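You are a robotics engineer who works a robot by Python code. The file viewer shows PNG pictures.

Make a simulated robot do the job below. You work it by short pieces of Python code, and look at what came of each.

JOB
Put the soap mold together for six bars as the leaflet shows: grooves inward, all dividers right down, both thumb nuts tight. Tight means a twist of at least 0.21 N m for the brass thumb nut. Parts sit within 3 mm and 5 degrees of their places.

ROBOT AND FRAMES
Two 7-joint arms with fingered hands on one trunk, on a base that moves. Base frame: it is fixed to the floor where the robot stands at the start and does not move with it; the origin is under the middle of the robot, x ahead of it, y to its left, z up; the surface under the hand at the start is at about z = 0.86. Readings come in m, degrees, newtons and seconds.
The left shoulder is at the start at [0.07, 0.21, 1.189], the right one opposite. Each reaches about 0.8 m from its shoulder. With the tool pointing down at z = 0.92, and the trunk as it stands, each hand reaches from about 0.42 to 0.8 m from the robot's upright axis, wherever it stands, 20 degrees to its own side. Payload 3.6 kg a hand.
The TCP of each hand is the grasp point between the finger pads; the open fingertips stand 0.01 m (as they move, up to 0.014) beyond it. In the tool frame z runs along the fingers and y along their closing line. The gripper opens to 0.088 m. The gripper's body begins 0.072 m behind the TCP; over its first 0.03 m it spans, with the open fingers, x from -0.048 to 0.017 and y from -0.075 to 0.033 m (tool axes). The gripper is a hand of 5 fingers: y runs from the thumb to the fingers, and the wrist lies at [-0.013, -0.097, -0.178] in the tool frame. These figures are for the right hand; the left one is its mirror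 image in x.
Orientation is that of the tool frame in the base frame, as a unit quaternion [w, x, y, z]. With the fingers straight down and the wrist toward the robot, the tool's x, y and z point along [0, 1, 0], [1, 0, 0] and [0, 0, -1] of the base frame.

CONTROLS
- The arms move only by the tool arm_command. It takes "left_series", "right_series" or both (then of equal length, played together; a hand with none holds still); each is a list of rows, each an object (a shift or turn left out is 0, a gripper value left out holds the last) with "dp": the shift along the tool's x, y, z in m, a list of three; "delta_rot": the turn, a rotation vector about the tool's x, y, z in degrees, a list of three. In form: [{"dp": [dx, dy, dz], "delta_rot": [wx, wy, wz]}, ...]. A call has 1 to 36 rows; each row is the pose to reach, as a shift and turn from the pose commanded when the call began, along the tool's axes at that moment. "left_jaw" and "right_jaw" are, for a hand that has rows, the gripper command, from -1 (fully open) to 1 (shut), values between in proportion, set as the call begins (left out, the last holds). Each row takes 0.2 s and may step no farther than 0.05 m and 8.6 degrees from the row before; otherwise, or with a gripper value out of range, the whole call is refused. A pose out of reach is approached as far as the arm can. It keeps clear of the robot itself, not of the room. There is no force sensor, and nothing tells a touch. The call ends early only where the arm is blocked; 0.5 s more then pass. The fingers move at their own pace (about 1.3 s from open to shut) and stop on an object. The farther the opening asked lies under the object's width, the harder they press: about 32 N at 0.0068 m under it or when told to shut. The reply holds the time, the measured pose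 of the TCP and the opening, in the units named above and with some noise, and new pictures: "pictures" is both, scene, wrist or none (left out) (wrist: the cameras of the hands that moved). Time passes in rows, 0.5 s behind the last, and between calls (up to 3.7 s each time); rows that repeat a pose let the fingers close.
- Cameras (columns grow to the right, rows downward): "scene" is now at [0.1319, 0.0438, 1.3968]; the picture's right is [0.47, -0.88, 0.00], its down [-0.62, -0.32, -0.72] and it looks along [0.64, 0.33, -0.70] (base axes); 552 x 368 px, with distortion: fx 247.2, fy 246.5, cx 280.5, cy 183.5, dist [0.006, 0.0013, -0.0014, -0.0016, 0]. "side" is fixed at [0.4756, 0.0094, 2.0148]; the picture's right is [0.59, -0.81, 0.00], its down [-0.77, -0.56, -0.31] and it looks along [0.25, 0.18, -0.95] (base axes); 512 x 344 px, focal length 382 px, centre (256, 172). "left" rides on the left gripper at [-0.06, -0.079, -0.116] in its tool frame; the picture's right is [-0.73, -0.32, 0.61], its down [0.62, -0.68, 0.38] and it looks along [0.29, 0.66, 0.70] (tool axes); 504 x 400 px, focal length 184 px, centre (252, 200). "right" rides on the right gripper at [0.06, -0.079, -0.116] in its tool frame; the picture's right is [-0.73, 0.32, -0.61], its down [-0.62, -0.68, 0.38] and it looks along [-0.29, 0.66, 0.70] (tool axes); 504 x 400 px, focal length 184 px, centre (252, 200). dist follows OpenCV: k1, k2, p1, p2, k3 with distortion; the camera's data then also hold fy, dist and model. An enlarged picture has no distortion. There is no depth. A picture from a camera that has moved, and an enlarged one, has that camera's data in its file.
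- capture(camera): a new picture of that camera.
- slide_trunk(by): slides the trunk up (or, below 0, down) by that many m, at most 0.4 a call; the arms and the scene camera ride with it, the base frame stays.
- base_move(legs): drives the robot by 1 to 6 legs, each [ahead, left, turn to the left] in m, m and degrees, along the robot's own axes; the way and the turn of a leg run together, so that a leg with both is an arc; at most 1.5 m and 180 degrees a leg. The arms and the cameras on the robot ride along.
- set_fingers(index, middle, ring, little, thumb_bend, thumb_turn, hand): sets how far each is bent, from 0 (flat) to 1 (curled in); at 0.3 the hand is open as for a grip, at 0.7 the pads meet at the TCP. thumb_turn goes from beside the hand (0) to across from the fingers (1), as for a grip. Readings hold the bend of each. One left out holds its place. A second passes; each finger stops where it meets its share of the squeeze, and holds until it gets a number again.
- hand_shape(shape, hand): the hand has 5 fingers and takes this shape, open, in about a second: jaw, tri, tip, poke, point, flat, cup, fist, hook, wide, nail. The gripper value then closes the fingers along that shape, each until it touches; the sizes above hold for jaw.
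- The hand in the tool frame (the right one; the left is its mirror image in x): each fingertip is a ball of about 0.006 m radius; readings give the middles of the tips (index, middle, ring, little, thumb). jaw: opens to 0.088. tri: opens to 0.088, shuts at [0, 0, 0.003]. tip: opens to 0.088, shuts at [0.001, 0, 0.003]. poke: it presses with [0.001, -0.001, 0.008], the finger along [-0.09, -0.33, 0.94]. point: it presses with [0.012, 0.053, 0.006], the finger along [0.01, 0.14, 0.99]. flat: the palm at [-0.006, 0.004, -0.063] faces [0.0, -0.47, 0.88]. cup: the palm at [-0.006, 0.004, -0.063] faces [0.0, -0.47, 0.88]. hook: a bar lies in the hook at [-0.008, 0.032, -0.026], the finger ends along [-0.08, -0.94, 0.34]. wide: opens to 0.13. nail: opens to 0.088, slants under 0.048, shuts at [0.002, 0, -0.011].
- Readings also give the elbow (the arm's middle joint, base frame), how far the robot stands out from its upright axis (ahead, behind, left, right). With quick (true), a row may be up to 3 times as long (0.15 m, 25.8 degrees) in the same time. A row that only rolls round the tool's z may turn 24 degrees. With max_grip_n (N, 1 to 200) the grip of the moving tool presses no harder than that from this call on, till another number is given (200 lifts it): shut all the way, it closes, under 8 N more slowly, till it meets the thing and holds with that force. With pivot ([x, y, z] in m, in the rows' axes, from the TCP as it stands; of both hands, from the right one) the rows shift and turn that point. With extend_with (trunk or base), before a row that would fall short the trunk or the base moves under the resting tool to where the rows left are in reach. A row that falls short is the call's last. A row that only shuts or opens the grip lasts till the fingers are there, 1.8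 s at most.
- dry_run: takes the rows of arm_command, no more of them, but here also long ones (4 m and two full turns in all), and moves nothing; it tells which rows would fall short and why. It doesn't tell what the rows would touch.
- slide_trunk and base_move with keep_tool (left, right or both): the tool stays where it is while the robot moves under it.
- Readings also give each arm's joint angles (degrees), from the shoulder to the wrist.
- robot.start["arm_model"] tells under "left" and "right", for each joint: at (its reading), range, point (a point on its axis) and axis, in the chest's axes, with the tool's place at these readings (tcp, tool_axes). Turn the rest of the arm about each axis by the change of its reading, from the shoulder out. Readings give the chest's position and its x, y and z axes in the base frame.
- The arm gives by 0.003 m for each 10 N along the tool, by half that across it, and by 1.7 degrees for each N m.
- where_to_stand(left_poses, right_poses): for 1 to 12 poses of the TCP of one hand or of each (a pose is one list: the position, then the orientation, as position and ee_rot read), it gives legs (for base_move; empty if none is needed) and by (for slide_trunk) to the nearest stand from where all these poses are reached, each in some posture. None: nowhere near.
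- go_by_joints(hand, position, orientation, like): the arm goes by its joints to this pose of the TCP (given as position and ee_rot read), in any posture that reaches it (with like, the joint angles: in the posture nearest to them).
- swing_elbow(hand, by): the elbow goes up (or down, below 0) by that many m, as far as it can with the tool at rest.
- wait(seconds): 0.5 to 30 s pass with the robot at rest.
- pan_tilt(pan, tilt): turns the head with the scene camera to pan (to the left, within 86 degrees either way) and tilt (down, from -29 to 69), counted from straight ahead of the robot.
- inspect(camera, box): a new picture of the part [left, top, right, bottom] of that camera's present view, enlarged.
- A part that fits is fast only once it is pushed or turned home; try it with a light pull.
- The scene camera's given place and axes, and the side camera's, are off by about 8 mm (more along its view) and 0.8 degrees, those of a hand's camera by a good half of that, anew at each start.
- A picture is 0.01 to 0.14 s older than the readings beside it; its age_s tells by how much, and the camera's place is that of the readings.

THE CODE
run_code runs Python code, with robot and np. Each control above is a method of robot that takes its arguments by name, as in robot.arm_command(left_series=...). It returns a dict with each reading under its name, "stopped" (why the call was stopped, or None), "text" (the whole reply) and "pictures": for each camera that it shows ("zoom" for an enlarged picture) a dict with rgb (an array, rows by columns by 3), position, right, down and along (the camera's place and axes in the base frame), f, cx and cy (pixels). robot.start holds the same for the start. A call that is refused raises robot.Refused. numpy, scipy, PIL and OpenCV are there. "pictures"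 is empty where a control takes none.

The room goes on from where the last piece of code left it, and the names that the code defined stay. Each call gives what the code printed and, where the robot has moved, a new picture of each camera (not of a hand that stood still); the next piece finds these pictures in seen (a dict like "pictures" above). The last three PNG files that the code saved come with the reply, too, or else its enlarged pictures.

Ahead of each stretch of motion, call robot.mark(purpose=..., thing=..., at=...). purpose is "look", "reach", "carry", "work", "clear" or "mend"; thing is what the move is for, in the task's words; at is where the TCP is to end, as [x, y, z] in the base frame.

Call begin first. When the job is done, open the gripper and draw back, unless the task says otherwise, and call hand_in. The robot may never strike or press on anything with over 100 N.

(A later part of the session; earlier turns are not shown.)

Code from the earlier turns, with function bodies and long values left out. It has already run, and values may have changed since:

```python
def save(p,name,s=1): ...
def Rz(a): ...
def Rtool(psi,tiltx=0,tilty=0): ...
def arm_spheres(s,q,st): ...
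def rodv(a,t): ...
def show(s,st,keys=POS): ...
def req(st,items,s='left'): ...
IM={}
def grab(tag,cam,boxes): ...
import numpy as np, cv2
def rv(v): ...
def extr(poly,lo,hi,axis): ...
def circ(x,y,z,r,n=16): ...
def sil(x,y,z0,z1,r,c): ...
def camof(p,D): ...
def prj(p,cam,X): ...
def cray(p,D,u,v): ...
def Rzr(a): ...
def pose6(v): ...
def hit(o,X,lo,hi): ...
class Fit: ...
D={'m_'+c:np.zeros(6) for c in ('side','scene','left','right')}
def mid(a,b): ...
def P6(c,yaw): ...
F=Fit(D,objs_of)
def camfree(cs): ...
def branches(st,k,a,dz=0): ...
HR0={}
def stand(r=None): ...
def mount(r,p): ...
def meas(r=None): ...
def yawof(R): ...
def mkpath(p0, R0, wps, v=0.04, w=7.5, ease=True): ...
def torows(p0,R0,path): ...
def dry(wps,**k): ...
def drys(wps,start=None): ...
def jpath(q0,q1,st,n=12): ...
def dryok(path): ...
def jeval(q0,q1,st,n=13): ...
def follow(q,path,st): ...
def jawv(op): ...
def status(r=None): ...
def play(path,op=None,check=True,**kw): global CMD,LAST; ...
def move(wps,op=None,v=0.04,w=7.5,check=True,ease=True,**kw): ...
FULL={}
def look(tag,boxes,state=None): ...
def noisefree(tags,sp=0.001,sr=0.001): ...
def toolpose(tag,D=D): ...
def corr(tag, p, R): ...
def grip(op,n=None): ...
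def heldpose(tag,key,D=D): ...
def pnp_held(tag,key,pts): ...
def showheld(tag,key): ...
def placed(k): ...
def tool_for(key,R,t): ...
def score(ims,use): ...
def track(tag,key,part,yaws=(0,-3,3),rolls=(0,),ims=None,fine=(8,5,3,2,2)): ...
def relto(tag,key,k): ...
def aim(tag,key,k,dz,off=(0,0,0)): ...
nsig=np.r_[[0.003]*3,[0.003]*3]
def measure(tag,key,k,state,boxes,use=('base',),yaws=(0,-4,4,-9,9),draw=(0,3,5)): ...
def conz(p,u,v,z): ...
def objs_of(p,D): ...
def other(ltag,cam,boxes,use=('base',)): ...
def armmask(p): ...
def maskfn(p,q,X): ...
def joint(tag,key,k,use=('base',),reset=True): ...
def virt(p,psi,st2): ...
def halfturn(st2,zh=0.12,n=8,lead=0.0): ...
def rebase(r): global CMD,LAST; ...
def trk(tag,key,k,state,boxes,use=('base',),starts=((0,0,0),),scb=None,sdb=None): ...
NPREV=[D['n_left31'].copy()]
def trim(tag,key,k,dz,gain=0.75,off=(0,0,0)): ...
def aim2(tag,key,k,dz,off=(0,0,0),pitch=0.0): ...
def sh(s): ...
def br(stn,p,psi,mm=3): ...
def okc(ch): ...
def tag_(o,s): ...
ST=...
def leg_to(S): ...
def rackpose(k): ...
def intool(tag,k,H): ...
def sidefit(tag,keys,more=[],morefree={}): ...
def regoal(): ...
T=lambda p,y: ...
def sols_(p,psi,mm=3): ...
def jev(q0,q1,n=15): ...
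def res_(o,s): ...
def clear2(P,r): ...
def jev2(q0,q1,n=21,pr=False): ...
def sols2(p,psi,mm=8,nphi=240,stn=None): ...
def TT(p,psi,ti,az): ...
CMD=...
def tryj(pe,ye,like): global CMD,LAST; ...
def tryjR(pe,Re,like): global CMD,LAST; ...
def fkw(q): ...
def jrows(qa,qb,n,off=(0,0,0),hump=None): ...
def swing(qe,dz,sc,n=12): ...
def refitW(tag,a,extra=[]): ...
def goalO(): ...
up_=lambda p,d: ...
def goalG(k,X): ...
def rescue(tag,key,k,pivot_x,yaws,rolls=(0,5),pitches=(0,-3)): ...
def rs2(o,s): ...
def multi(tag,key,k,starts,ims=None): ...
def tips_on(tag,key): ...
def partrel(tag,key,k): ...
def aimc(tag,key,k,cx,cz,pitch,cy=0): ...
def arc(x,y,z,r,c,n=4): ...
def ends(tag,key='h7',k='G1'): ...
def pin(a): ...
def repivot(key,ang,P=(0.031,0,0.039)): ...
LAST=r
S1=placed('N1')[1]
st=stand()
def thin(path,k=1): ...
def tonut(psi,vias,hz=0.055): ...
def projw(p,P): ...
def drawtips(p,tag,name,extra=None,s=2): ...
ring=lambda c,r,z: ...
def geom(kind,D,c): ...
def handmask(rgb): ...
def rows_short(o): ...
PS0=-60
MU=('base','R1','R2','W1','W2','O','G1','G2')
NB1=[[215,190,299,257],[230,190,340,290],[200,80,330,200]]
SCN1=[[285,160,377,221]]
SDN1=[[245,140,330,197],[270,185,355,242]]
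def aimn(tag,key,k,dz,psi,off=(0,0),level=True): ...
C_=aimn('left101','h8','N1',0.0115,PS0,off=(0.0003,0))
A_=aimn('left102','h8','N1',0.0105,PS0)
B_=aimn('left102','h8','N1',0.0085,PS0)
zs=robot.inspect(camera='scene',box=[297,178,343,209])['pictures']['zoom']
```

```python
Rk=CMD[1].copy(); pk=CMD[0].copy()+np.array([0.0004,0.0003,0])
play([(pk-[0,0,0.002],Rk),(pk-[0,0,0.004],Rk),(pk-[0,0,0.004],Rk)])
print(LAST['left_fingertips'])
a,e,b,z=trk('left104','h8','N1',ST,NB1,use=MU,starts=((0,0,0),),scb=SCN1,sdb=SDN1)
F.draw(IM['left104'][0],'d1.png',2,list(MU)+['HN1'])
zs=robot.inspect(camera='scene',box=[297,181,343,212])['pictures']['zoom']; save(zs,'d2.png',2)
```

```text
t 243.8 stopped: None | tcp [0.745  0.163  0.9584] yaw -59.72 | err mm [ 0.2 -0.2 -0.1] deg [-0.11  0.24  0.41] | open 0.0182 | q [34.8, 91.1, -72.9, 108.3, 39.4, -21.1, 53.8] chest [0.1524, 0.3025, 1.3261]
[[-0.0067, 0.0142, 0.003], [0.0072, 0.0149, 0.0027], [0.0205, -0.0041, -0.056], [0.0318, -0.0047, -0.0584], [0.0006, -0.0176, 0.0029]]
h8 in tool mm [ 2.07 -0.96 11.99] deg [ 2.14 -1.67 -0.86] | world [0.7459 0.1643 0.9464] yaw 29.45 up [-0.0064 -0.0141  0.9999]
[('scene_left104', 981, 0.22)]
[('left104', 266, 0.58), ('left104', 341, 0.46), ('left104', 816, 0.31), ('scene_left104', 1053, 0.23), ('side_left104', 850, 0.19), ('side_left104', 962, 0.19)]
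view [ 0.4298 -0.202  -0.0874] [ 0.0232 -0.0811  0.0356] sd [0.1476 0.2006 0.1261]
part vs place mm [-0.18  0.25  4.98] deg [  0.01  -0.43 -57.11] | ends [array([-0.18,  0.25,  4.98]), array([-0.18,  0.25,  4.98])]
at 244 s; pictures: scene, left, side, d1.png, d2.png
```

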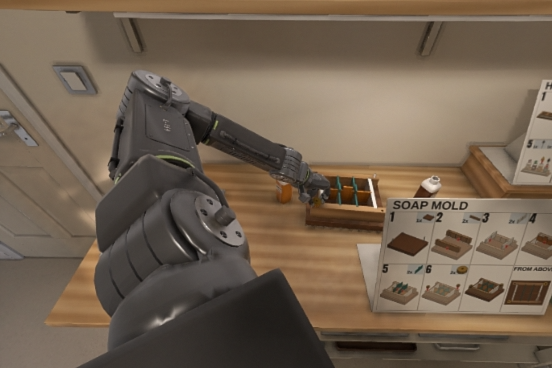

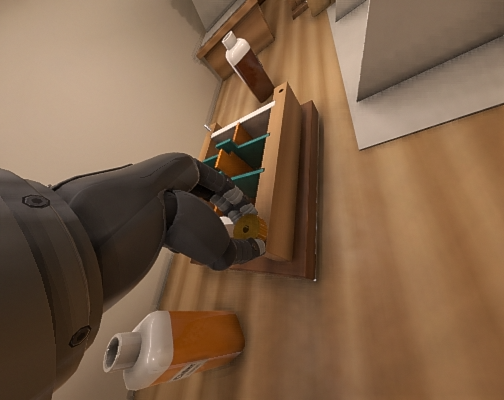

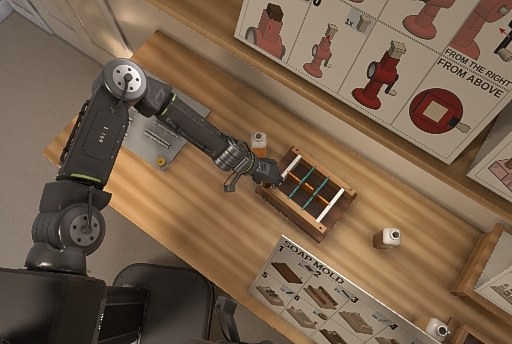

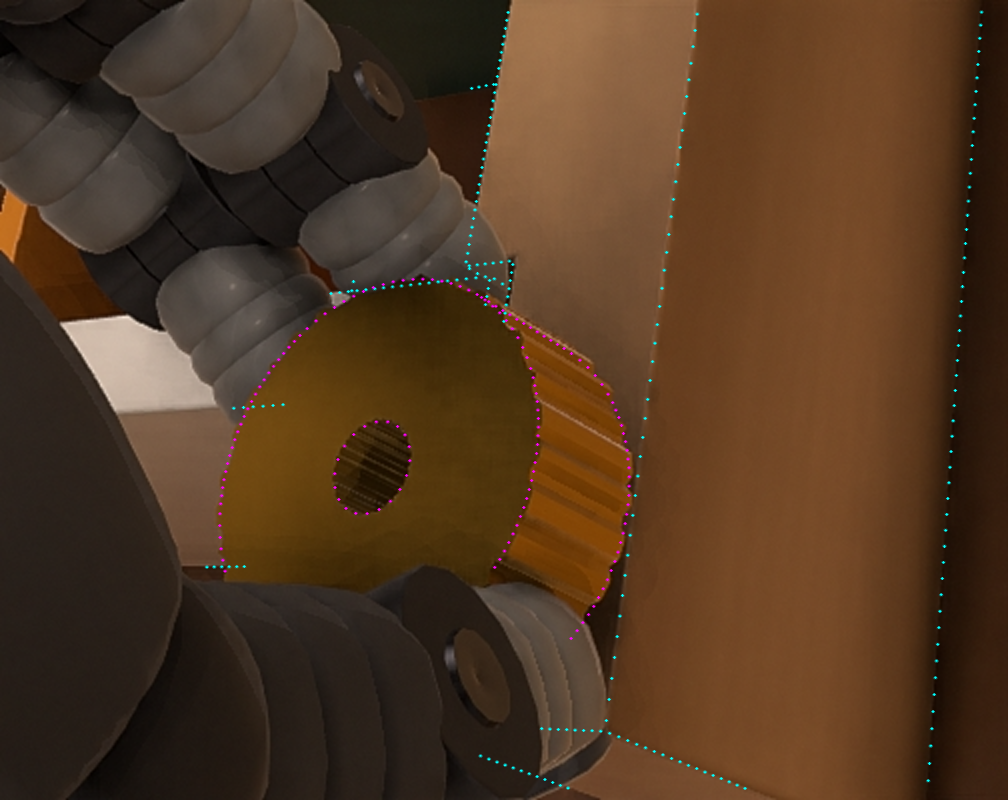

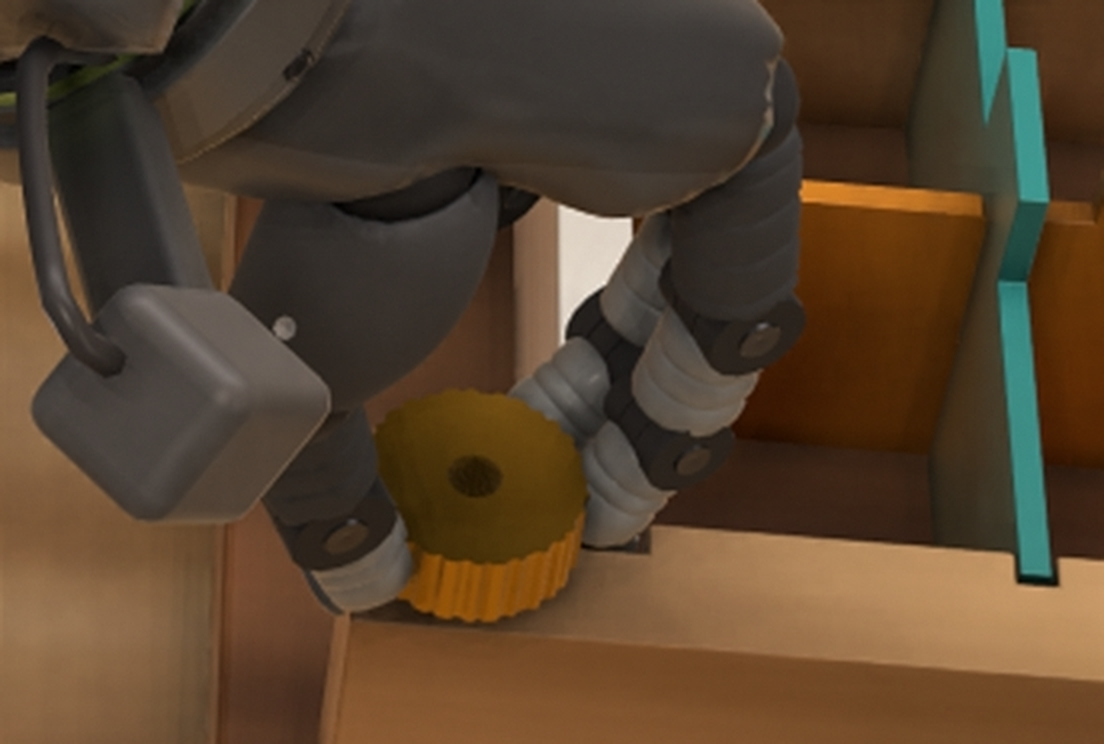

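```python
pk=CMD[0].copy()
play([(pk-[0,0,0.003],Rk),(pk-[0,0,0.003],Rk)])
print(LAST['left_fingertips'])
a,e,b,z=trk('left105','h8','N1',ST,NB1,use=MU,starts=((0,0,0),),scb=SCN1,sdb=SDN1)
F.draw(IM['left105'][0],'d1.png',2,list(MU)+['HN1'])
zs=robot.inspect(camera='scene',box=[297,181,343,212])['pictures']['zoom']; save(zs,'d2.png',2)
```

```text
t 244.3 stopped: None | tcp [0.7455 0.1622 0.9596] yaw -59.72 | err mm [ 0.7 -1.   4.1] deg [-0.2   0.1   0.42] | open 0.0183 | q [34.7, 90.9, -72.9, 107.9, 39.1, -20.8, 54.0] chest [0.1509, 0.3026, 1.3257]
[[-0.0067, 0.0142, 0.003], [0.0072, 0.0149, 0.0027], [0.0205, -0.0041, -0.056], [0.0318, -0.0047, -0.0584], [0.0006, -0.0176, 0.0029]]
h8 in tool mm [ 2.2  -0.62 11.48] deg [ 1.9  -1.72 -1.09] | world [0.7473 0.1641 0.9465] yaw 29.25 up [-0.0096 -0.0096  0.9999]
[('scene_left105', 988, 0.22)]
[('left105', 267, 0.55), ('left105', 349, 0.46), ('left105', 815, 0.33), ('scene_left105', 1061, 0.25), ('side_left105', 852, 0.18), ('side_left105', 963, 0.19)]
view [ 1.5224 -0.1857 -0.543 ] [ 0.0434 -0.1055  0.0613] sd [0.1488 0.1987 0.125 ]
part vs place mm [-0.22  0.17  4.96] deg [ -0.15  -0.4  -57.38] | ends [array([-0.22,  0.17,  4.96]), array([-0.22,  0.17,  4.96])]
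at 244 s; pictures: scene, side, d1.png, d2.png
```

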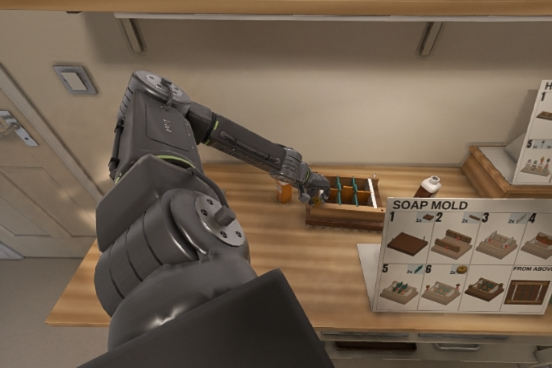

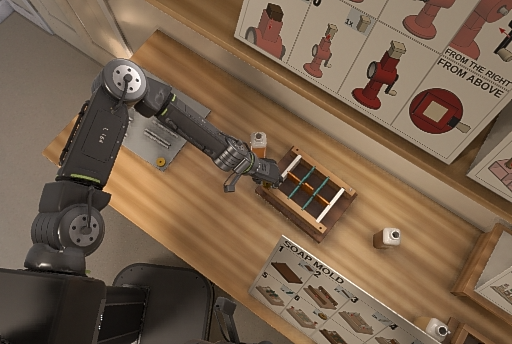

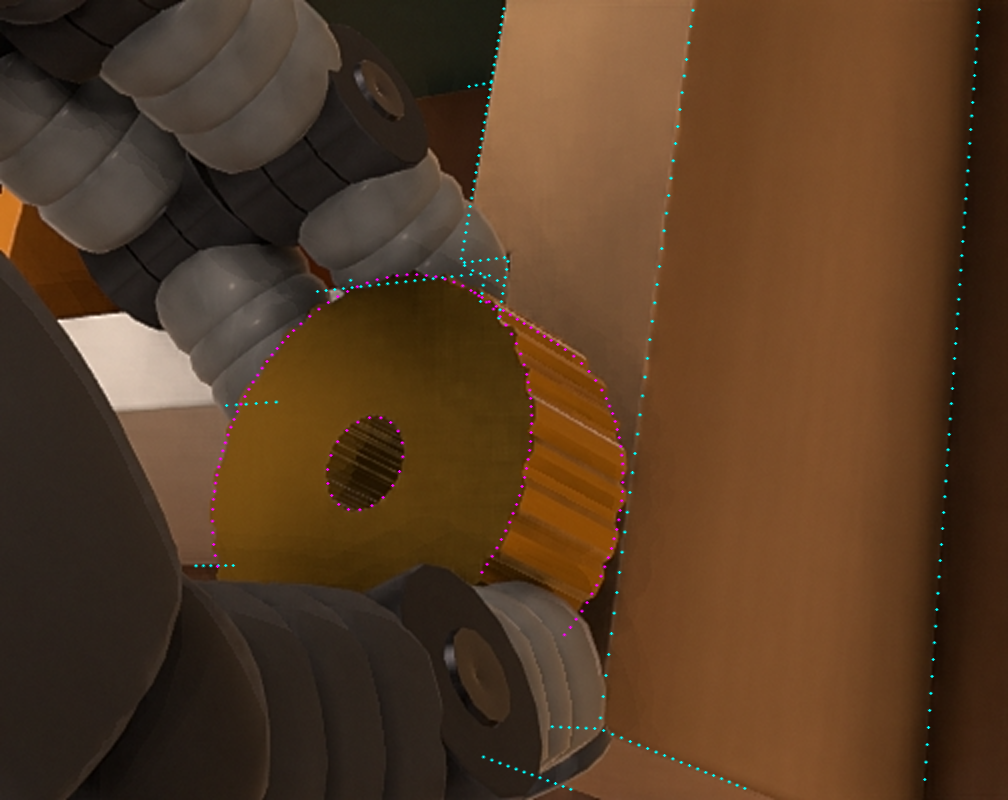

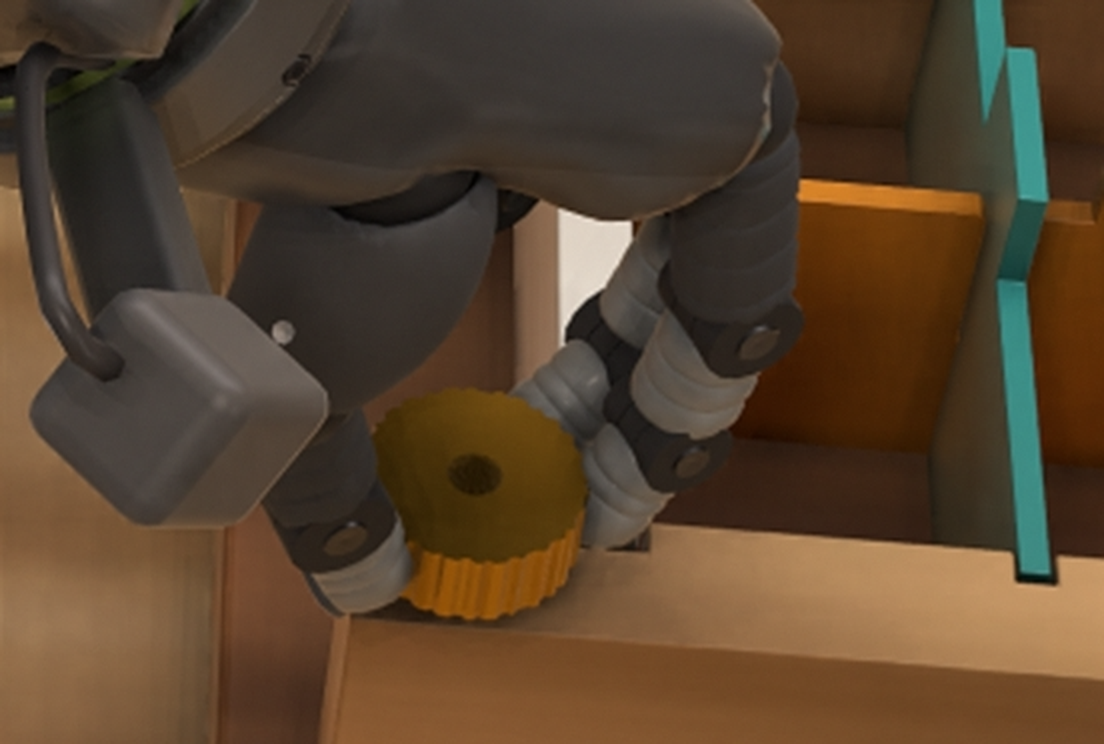

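```python
def spin(p,R,piv,dpsi,dz=0.0,step=8.4,z0=0.0):
    n=int(np.ceil(abs(dpsi)/step)); out=[]
    for i in range(1,n+1):
        u=i/n; Q=Rz(dpsi*u)
        out.append((piv+Q@(p-piv)+np.array([0,0,z0+dz*u]),Q@R))
    return out
print(np.round(Rz(90)@np.array([1,0,0]),2))
piv=CMD[0]+CMD[1]@D['h8'][:3]; print(np.round(piv,4),S1)
for end in (-175,-170,-165,-160):
    pa=spin(CMD[0],CMD[1],piv,end-yawof(CMD[1]),dz=-0.0003,z0=0.0015)
    o=okc(pa); print(end,len(pa),o[1][:150])
sol=[s for s in sols2(S1+[0,0,0.016],-160,mm=2)] if False else None
for q in ([88,66,-132,64,149,-70,-127],[89,76,-128,112,34,-69,121]):
    P,r_=arm_spheres('left',np.array(q,float),st)[:2]
    print(q,clear2(P,r_))
```

```text
[0. 1. 0.]
[0.7462 0.1646 0.9442] [0.746  0.1642 0.9414]
-175 14 every row is in reach
-170 14 every row is in reach
-165 13 every row is in reach
-160 12 every row is in reach
[88, 66, -132, 64, 149, -70, -127] (np.float64(0.027496635235836155), 'mold')
[89, 76, -128, 112, 34, -69, 121] (np.float64(0.030302571951781133), 'mold')
at 244 s; pictures: scene, side
```

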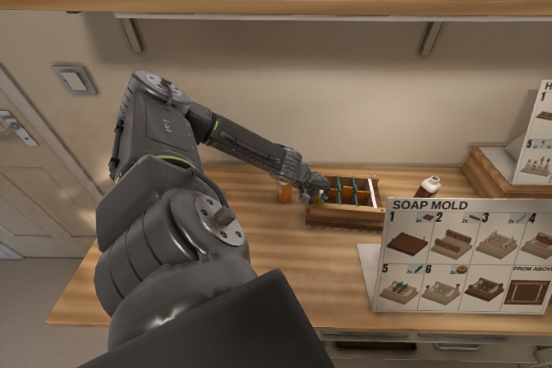

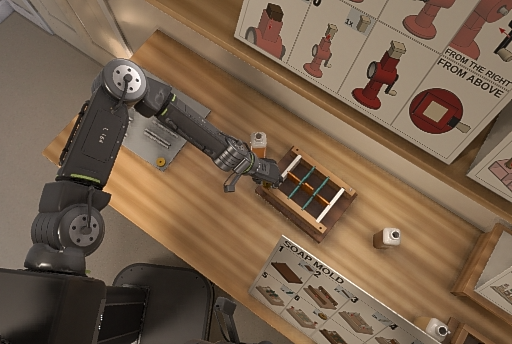

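```python
pa=spin(CMD[0],CMD[1],piv,-168-yawof(CMD[1]),dz=-0.0005,z0=0.0015)
robot.mark(purpose='work',thing='first brass thumb nut',at=[float(x) for x in pa[-1][0]])
play(pa+[pa[-1]])
print(LAST['left_fingertips'])
r=robot.inspect(camera='scene',box=[297,181,343,212]); save(r['pictures']['zoom'],'d2.png',2)
r=robot.inspect(camera='left',box=[215,190,299,257]); save(r['pictures']['zoom'],'d1.png',2)
```

```text
t 247.7 stopped: None | tcp [0.744  0.1644 0.9575] yaw -167.49 | err mm [-1.4 -1.9  1. ] deg [-0.35  0.11  0.52] | open 0.0182 | q [73.4, 67.0, -104.9, 62.0, 134.3, -80.7, -126.1] chest [0.1509, 0.3017, 1.3227]
[[-0.0072, 0.0136, 0.0033], [0.0091, 0.0142, 0.0044], [0.0205, -0.0041, -0.056], [0.0318, -0.0047, -0.0584], [0.0006, -0.0176, 0.0029]]
at 248 s; pictures: scene, left, side, d2.png, d1.png
```

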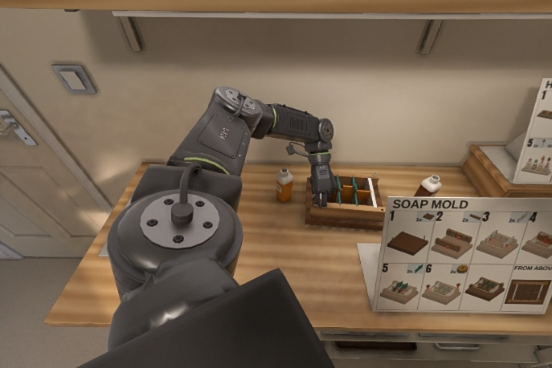

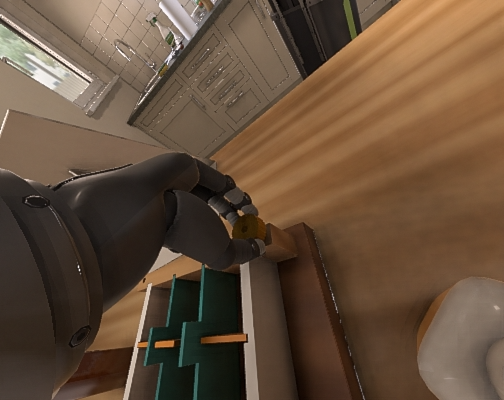

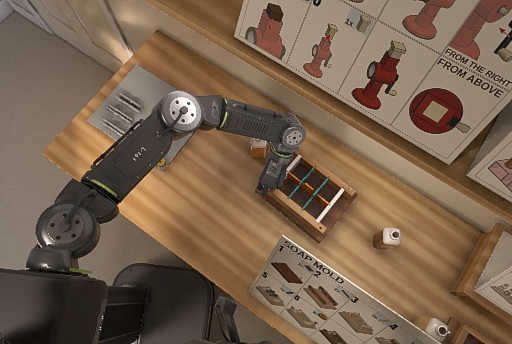

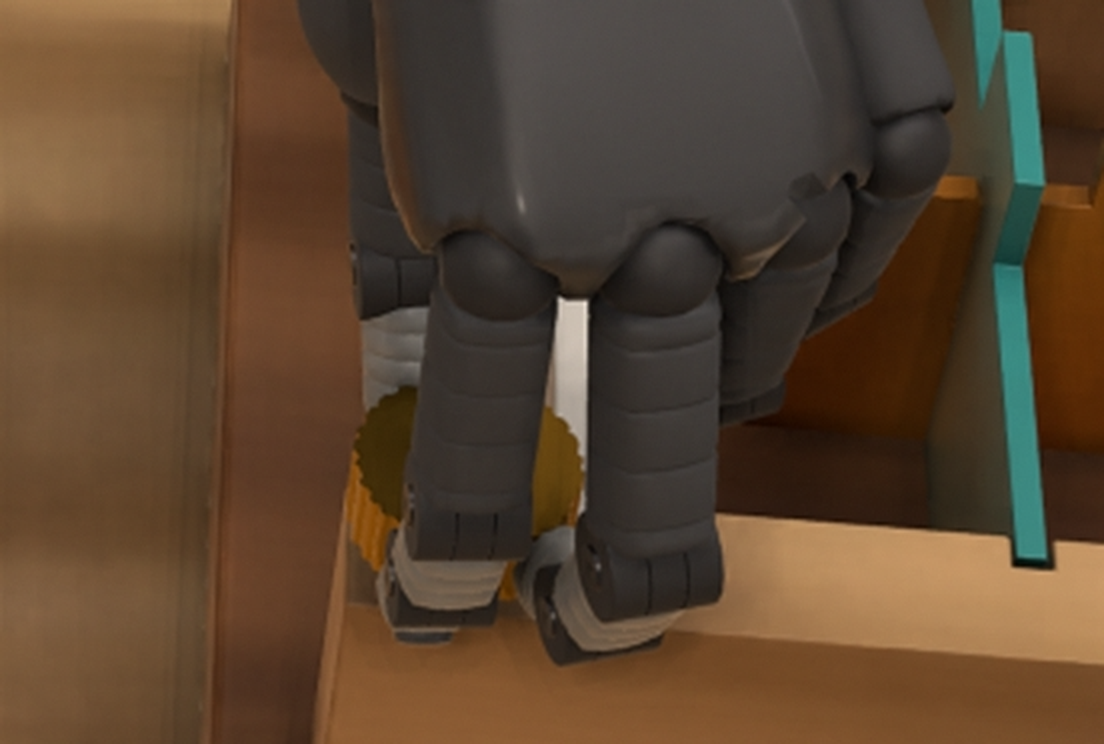

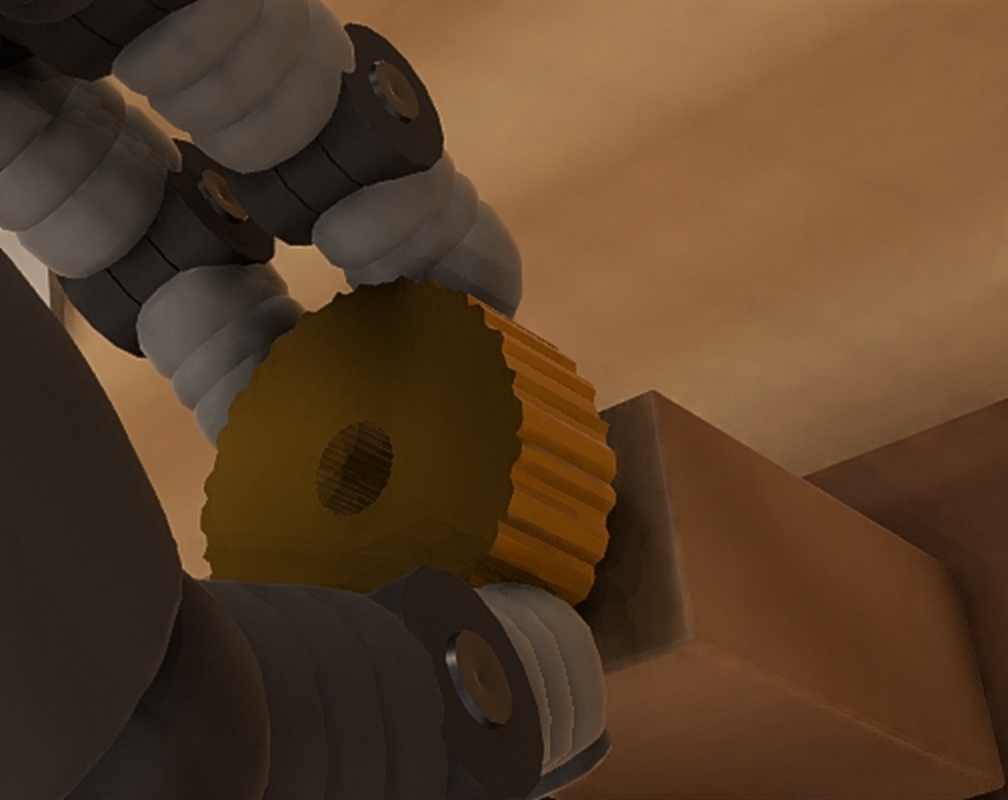

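```python
NB2=[[215,190,299,257],[230,200,360,310],[130,260,380,400]]
a,e,b,z=trk('left106','h8','N1',ST,NB2,use=MU,starts=((0,0,0),),scb=SCN1,sdb=SDN1)
F.draw(IM['left106'][0],'d1.png',2,list(MU)+['HN1']); F.draw(IM['left106'][1],'d2.png',2,list(MU)+['HN1'])
print(LAST['text'][:900])
```

```text
h8 in tool mm [ 2.47 -1.15 10.71] deg [ 2.11 -0.8  -1.22] | world [0.7474 0.1623 0.9467] yaw -78.65 up [-0.0051  0.0062  1.    ]
[('scene_left106', 921, 0.25)]
[('left106', 225, 0.6), ('left106', 417, 0.4), ('left106', 1018, 0.26), ('scene_left106', 962, 0.26), ('side_left106', 634, 0.16), ('side_left106', 944, 0.19)]
view [ 1.5261 -1.4323 -0.7864] [0.0145 0.0553 0.0072] sd [0.1447 0.1978 0.1647]
part vs place mm [-0.33 -0.06  4.32] deg [  -0.59    0.75 -165.1 ] | ends [array([-0.33, -0.06,  4.32]), array([-0.33, -0.06,  4.32])]
time_s: 247.7
left_position: [0.744, 0.1644, 0.9575]
left_ee_rot: [0.01, 0.78, -0.626, -0.013]
left_opening: 0.0182
left_shape: tri
left_bend: [0.63, 0.63, 1.0, 1.0, 0.59, 1.0]
left_fingertips: [[-0.0072, 0.0136, 0.0033], [0.0091, 0.0142, 0.0044], [0.0205, -0.0041, -0.056], [0.0318, -0.0047, -0.0584], [0.0006, -0.0176, 0.0029]]
left_joint angles: [73.4, 67.0, -104.9, 62.0, 134.3, -80.7, -126.1]
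left_elbow: [0.6661, 0.3615, 1.2752]
right_position: [0.4309, -0.0769, 1.3262]
right_ee_rot: [-0.001, 0.966, 0.258, 0.0]
right_opening: 0.0875
right_shape: jaw
right_bend: [0.3, 0.3, 0.3, 0.3, 0.3, 0.97]
right_fingertips: [[0.0047, 0.0495, 0.0024], [-0.0093, 0.0498, 0.003], [-0.0229, 0.05, 0.0004], [-0.0362, 0.0484, -0.0162], [0.0003, -0.0495, 0.0013]]
right_joint angles: [129.3, 11.8, -98.7, 99.3, 90.8, -81.5, 87.3]
right_elbow: [0.0909, -0.0859, 1.5134]
left joints allow a turn about the tool's
at 248 s; pictures: d1.png, d2.png
```

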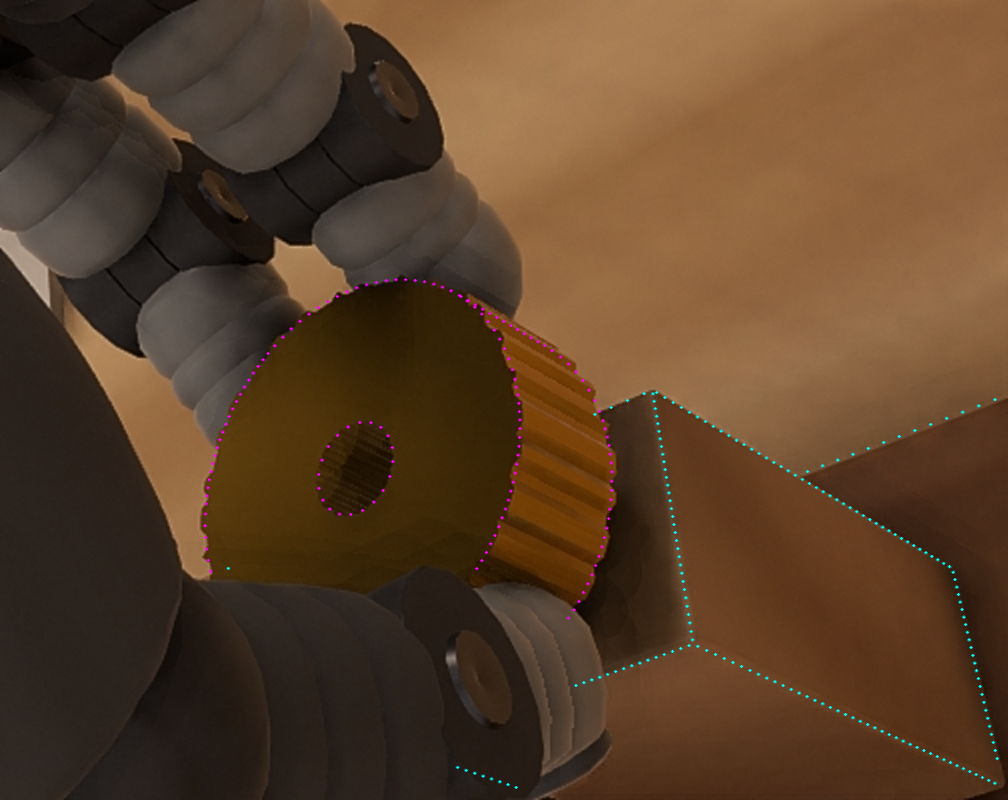

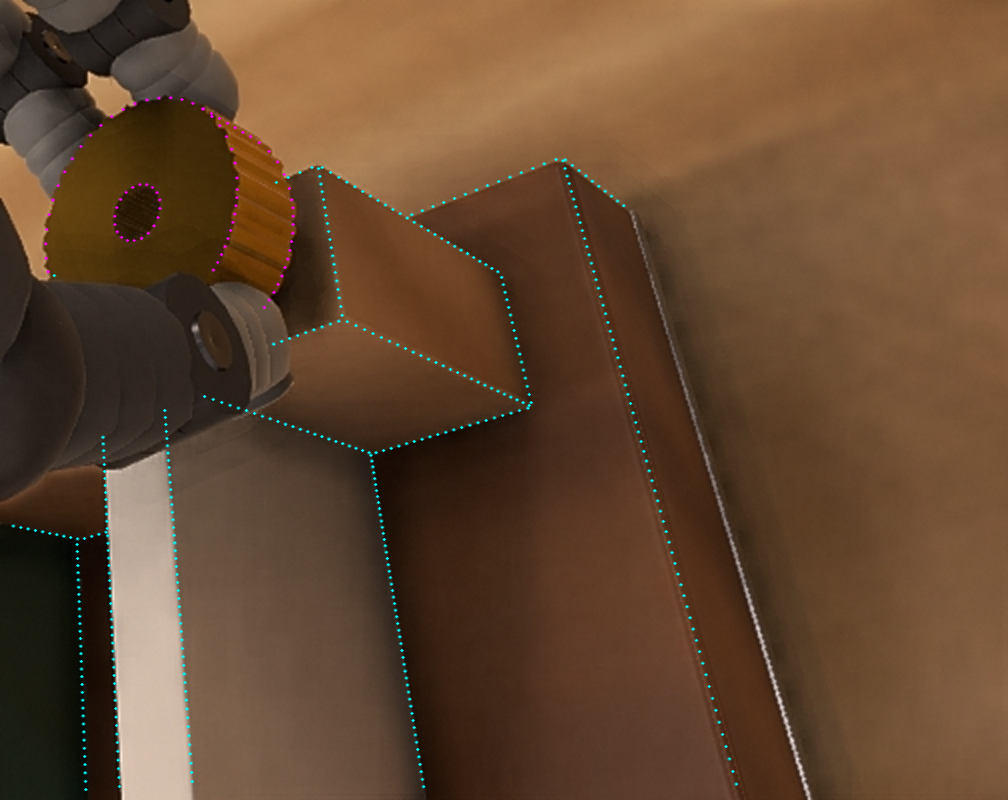

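```python
C1=np.array([0.7448,0.1635,0.9414])
def arcrows(c,z0,z1,a0,a1,step):
    n=int(np.ceil(abs(a1-a0)/step))
    return [T([c[0],c[1],z0+(z1-z0)*i/n],a0+(a1-a0)*i/n) for i in range(1,n+1)]
zz=C1[2]+0.0043+0.013
for hi in (0,5,10,15,20,30):
    ret=[T([C1[0],C1[1],zz+0.001],-168)]+arcrows(C1,zz+0.001,zz,-168,hi,16)
    fw=arcrows(C1,zz,zz-0.001,hi,-170,12)
    o=okc(ret+fw); print(hi,len(ret),len(fw),o[1][:170])
print(LAST['text'][880:1100])
```

```text
0 12 15 every row is in reach
5 12 15 every row is in reach
10 13 15 every row is in reach
15 13 16 row 13, 14 (row 13: joint 3, 6 at its end (1 is at the shoulder); short by 0.001 m and 156.0 degrees; another posture of the arm reaches the last pose; with extend_with t
20 13 16 row 13, 14 (row 13: joint 3, 6 at its end (1 is at the shoulder); short by 0.002 m and 151.0 degrees; another posture of the arm reaches the last pose; with extend_with t
30 14 17 row 13, 14, 15, 16 (row 13: joint 3, 6 at its end (1 is at the shoulder); short by 0.001 m and 156.0 degrees; another posture of the arm reaches the last pose; with exten
rn about the tool's z of: [0.0, -80.0]
trunk travel left (down, up): [-0.861, 0.079]
robot x, y, heading: [0.1504, 0.3035, -60.1]
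stands out: [0.535, 0.267, 0.597, 0.298]
chest position: [0.1509, 0.3017, 1.3227]
chest ax
at 248 s; pictures: scene, side
```

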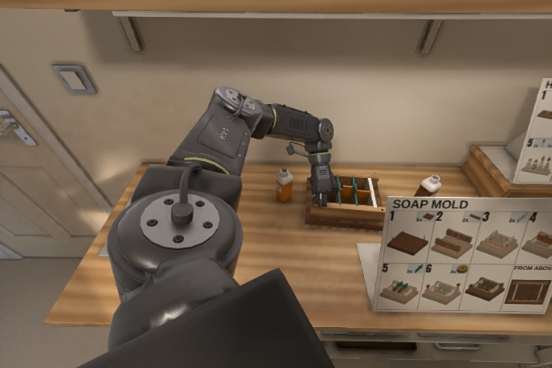

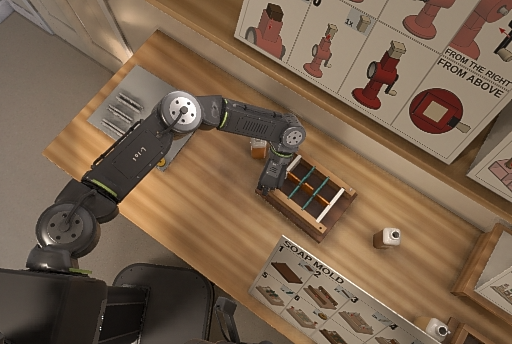

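```python
ret=[T([C1[0],C1[1],zz+0.001],-168)]+arcrows(C1,zz+0.001,zz+0.001,-168,0,14)
robot.mark(purpose='work',thing='first brass thumb nut',at=[float(x) for x in ret[-1][0]])
try:
    play(ret,op=0.036)
except robot.Refused as ex: print('refused',ex)
print(LAST['left_fingertips'])
ST['N1']='mold'; D['in_N1'][2]=0.0495+0.0043
def nutz(tag,k,boxes,scb=None,sdb=None,draw=True):
    look(tag,boxes,ST)
    key='in_'+k; x0=D[key].copy()
    D['n_'+tag][:]=NPREV[0] if isinstance(NPREV,list) else NPREV
    ims=[FULL[tag]]+IM[tag]
    F.run(ims,{'n_'+tag:(np.zeros(6),nsig)},rads=(10,6,4,3),use=list(MU),verbose=False)
    F.run(ims,{'n_'+tag:(np.zeros(6),nsig),key:(x0,np.array([0.0002,0.0002,0.003,1e-4,1e-4,1e-4]))},rads=(12,8,5,3,2),use=list(MU)+[k])
    print(k,'dz mm',np.round((D[key][2]-0.0495)*1000,2),'xy',np.round((D[key][:2]-x0[:2])*1000,2),'view',np.round(D['n_'+tag][:3]*1000,1))
    D[key][:2]=x0[:2]
    Rt,tt=toolpose(tag); print('nut in tool',np.round(Rt.T@(placed(k)[1]-tt)*1000,1))
    if draw: F.draw(IM[tag][0],'d1.png',2,list(MU)+[k])
print(type(NPREV),NPREV)
nutz('left107','N1',[[215,190,299,257],[200,120,330,220],[130,60,380,260]])
```

```text
t 251.0 stopped: None | tcp [0.7448 0.1631 0.9595] yaw 0.32 | err mm [ 0.  -0.4 -0.2] deg [-0.16  0.16  0.32] | open 0.0354 | q [71.8, 79.0, -106.8, 113.4, 32.6, -72.1, 116.7] chest [0.1529, 0.3016, 1.3275]
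[[-0.0072, 0.0243, 0.0029], [0.0071, 0.0242, 0.0024], [0.0204, -0.0064, -0.0461], [0.0315, -0.0071, -0.0523], [-0.0007, -0.0252, 0.0037]]
<class 'list'> [array([ 0.0015, -0.0014, -0.0008,  0.0001,  0.0005,  0.0001])]
[('left107', 806, 0.18), ('left107', 305, 0.39), ('left107', 910, 0.28), ('left107', 1038, 0.2)]
N1 dz mm 4.6 xy [-0.13 -0.07] view [ 0.  -0.3  1. ]
nut in tool [ 1.1  0.3 12.7]
at 251 s; pictures: scene, left, side, d1.png
```

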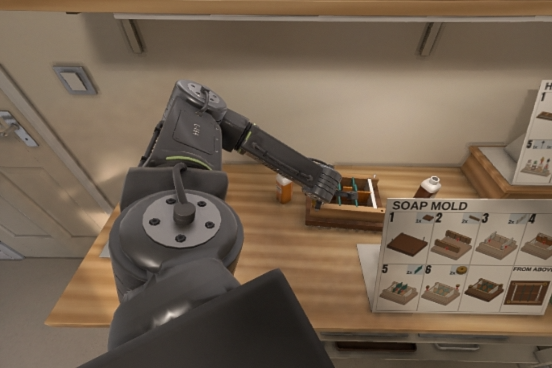

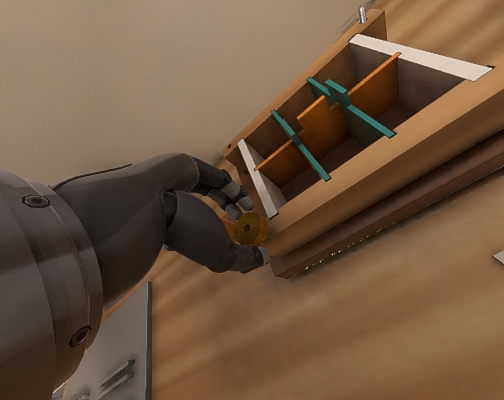

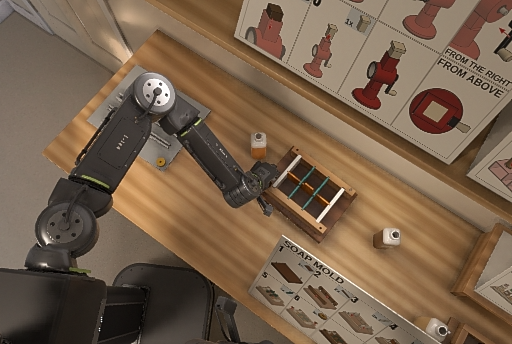

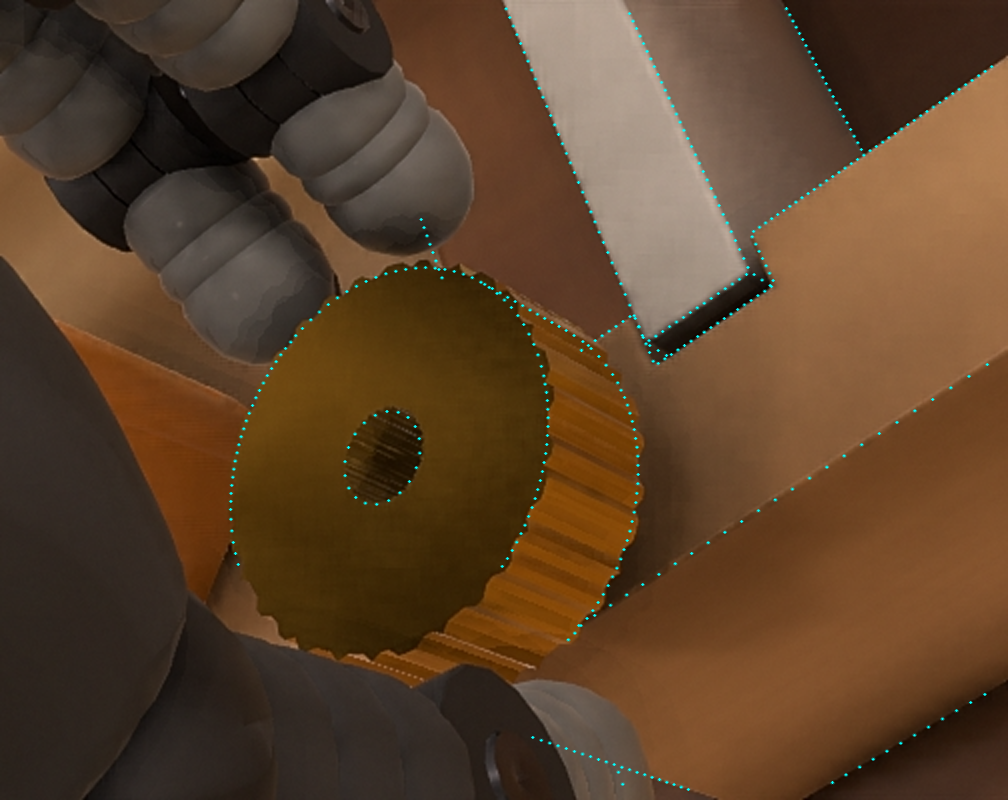

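```python
def stroke(C,dz,a0,a1,op=0.014,adv=0.001,step=12):
    z=C[2]+dz+0.0132
    pa=[T([C[0],C[1],z],a0)]*2+arcrows(C,z,z-adv-0.0005,a0,a1,step)
    ok=play(pa,op=op); print(LAST['left_fingertips'][:2],LAST['left_fingertips'][4]); return ok
def back(C,dz,a1,a0,op=0.036,step=14):
    z=C[2]+dz+0.0140
    return play([T([C[0],C[1],z],a1)]+arcrows(C,z,z,a1,a0,step),op=op)
stroke(C1,0.0045,0,-168)
r=robot.inspect(camera='left',box=[215,190,299,257]); save(r['pictures']['zoom'],'d2.png',2)
back(C1,0.0036,-168,0)
NBZ=[[215,190,299,257],[200,120,330,220],[130,60,380,260]]
nutz('left108','N1',NBZ)
```

```text
t 255.4 stopped: None | tcp [0.7441 0.1633 0.9581] yaw -167.66 | err mm [-0.7 -0.2  0.5] deg [-0.48 -0.05  0.34] | open 0.0181 | q [74.7, 67.2, -106.9, 63.4, 133.9, -78.1, -126.2] chest [0.1522, 0.3013, 1.3268]
[[-0.0082, 0.0152, 0.0024], [0.0066, 0.0151, 0.0028]] [0.0001, -0.0165, 0.0021]
t 258.6 stopped: None | tcp [0.7449 0.1642 0.9601] yaw 0.16 | err mm [0.1 0.7 1.1] deg [-0.16  0.16  0.16] | open 0.0351 | q [71.3, 79.0, -106.5, 113.4, 32.4, -72.0, 116.7] chest [0.1524, 0.3015, 1.3287]
[('left108', 796, 0.18), ('left108', 315, 0.45), ('left108', 905, 0.26), ('left108', 1040, 0.22)]
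N1 dz mm 4.09 xy [-0.22 -0.13] view [-1.1 -0.2 -0.2]
nut in tool [ 0.9  0.8 13.6]
at 259 s; pictures: scene, side, d2.png, d1.png
```

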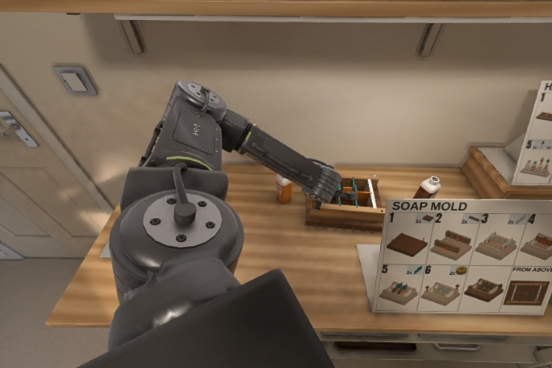

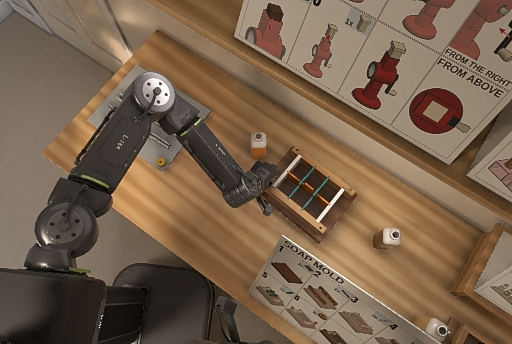

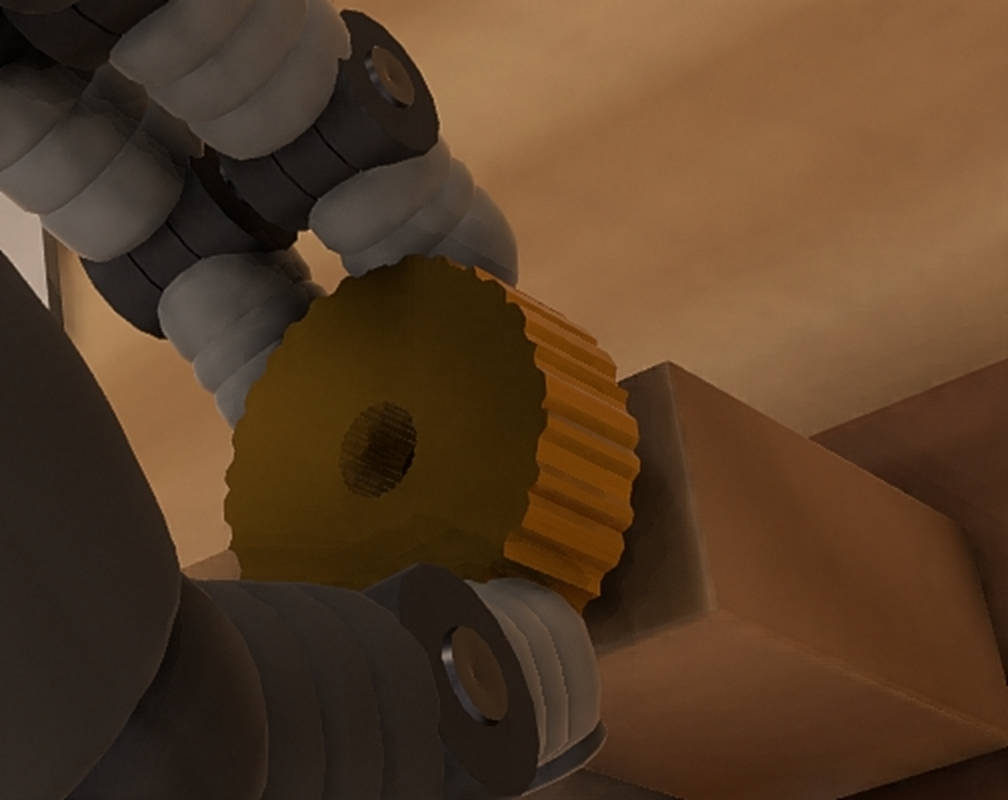

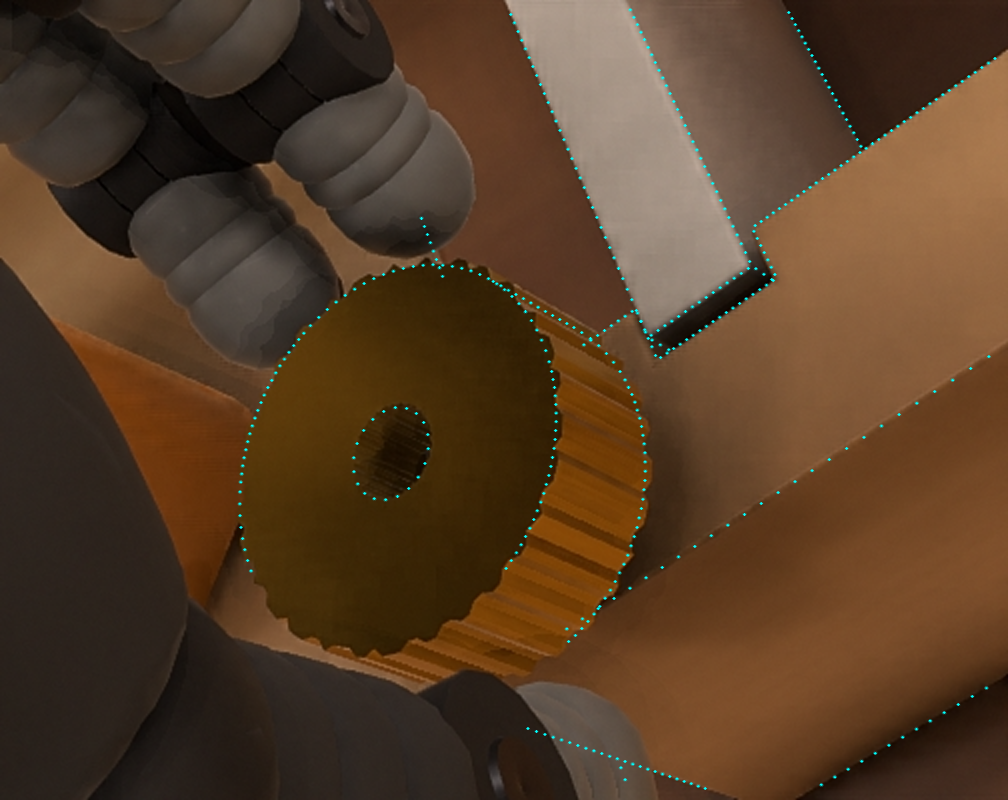

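```python
tagn=[109]
def cyc(C,k,dz,a0,a1,boxes,op=0.014):
    ok=stroke(C,dz,a0,a1,op=op,adv=0.0005,step=15.3)
    if not ok: return None
    ok=back(C,dz-0.0005,a1,a0,step=17)
    if not ok: return None
    t='left%d'%tagn[0]; tagn[0]+=1
    nutz(t,k,boxes)
    return D['in_'+k][2]-0.0495
dz=0.0041
for i in range(4):
    d2=cyc(C1,'N1',dz,0,-168,NBZ)
    if d2 is None or dz-d2<0.0002: print('check'); break
    dz=d2
```

```text
t 262.6 stopped: None | tcp [0.7455 0.1646 0.9576] yaw -167.25 | err mm [ 0.7  1.1 -0.1] deg [-0.34  0.13  0.75] | open 0.0185 | q [75.1, 67.7, -107.2, 64.3, 134.0, -77.9, -125.4] chest [0.1537, 0.302, 1.3259]
[[-0.008, 0.0145, 0.0033], [0.0076, 0.0154, 0.0027]] [0.0002, -0.0156, 0.0023]
t 265.8 stopped: None | tcp [0.7442 0.1631 0.9591] yaw 0.16 | err mm [-0.6 -0.4  0.1] deg [-0.16  0.16  0.16] | open 0.0373 | q [74.2, 78.5, -109.8, 113.2, 32.7, -71.9, 117.4] chest [0.1528, 0.3034, 1.3282]
[('left109', 804, 0.18), ('left109', 314, 0.38), ('left109', 905, 0.29), ('left109', 1045, 0.2)]
N1 dz mm 3.68 xy [-0.2  -0.11] view [ 0.4 -0.2 -0.2]
nut in tool [ 1.2  1.3 13.3]
t 269.6 stopped: None | tcp [0.7457 0.1623 0.9571] yaw -167.34 | err mm [ 0.9 -1.2 -0.2] deg [-0.48 -0.05  0.66] | open 0.0196 | q [77.4, 67.3, -110.6, 64.1, 135.4, -77.3, -126.3] chest [0.1533, 0.3008, 1.3237]
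[[-0.0068, 0.0156, 0.0032], [0.0063, 0.0159, 0.0022]] [-0.0005, -0.0167, 0.0027]
t 272.6 stopped: None | tcp [0.7439 0.1631 0.9593] yaw 0.32 | err mm [-0.9 -0.4  0.7] deg [-0.41  0.08  0.32] | open 0.0357 | q [73.9, 78.7, -109.5, 113.5, 32.6, -72.0, 117.5] chest [0.1526, 0.3022, 1.3263]
[('left110', 802, 0.18), ('left110', 319, 0.4), ('left110', 914, 0.27), ('left110', 1043, 0.2)]
N1 dz mm 3.12 xy [-0.21 -0.13] view [ 0.5 -0.3 -0.1]
nut in tool [ 1.6  1.6 13.2]
t 276.7 stopped: None | tcp [0.7452 0.1632 0.9563] yaw -167.50 | err mm [ 0.4 -0.3 -0.4] deg [-0.27  0.22  0.5 ] | open 0.0182 | q [76.1, 67.0, -109.2, 63.6, 134.9, -77.6, -126.4] chest [0.1522, 0.3017, 1.3275]
[[-0.0082, 0.0152, 0.0029], [0.0072, 0.0149, 0.0023]] [-0.0013, -0.017, 0.0025]
t 279.6 stopped: None | tcp [0.7437 0.1622 0.9583] yaw -0.00 | err mm [-1.1 -1.3  0.3] deg [-0.16  0.16  0.  ] | open 0.0366 | q [78.5, 78.3, -114.5, 113.3, 33.0, -71.1, 117.9] chest [0.1526, 0.3036, 1.3267]
[('left111', 799, 0.19), ('left111', 294, 0.39), ('left111', 917, 0.31), ('left111', 1044, 0.21)]
N1 dz mm 2.69 xy [-0.11 -0.09] view [-0.5 -0.   1.1]
nut in tool [ 2.5  0.5 13.2]
t 283.6 stopped: None | tcp [0.7446 0.1678 0.955 ] yaw -167.66 | err mm [-0.2  4.3 -1.3] deg [-0.11  0.23  0.34] | open 0.0188 | q [78.6, 66.9, -113.2, 63.7, 136.5, -77.2, -127.0] chest [0.1522, 0.3041, 1.3232]
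[[-0.0084, 0.0125, 0.0024], [0.0069, 0.018, 0.0025]] [-0.0012, -0.0149, 0.0018]
t 286.5 stopped: None | tcp [0.7447 0.1624 0.9588] yaw 0.08 | err mm [-0.1 -1.1  1.2] deg [-0.32  0.16  0.08] | open 0.0366 | q [75.2, 78.4, -111.1, 113.1, 32.5, -71.4, 117.7] chest [0.1519, 0.3024, 1.3276]
[('left112', 802, 0.18), ('left112', 305, 0.4), ('left112', 929, 0.29), ('left112', 1048, 0.2)]
N1 dz mm 2.15 xy [-0.16 -0.1 ] view [-0.5 -0.1  1.1]
nut in tool [ 2.5  0.7 13.9]
at 286 s; pictures: scene, side, d1.png
```

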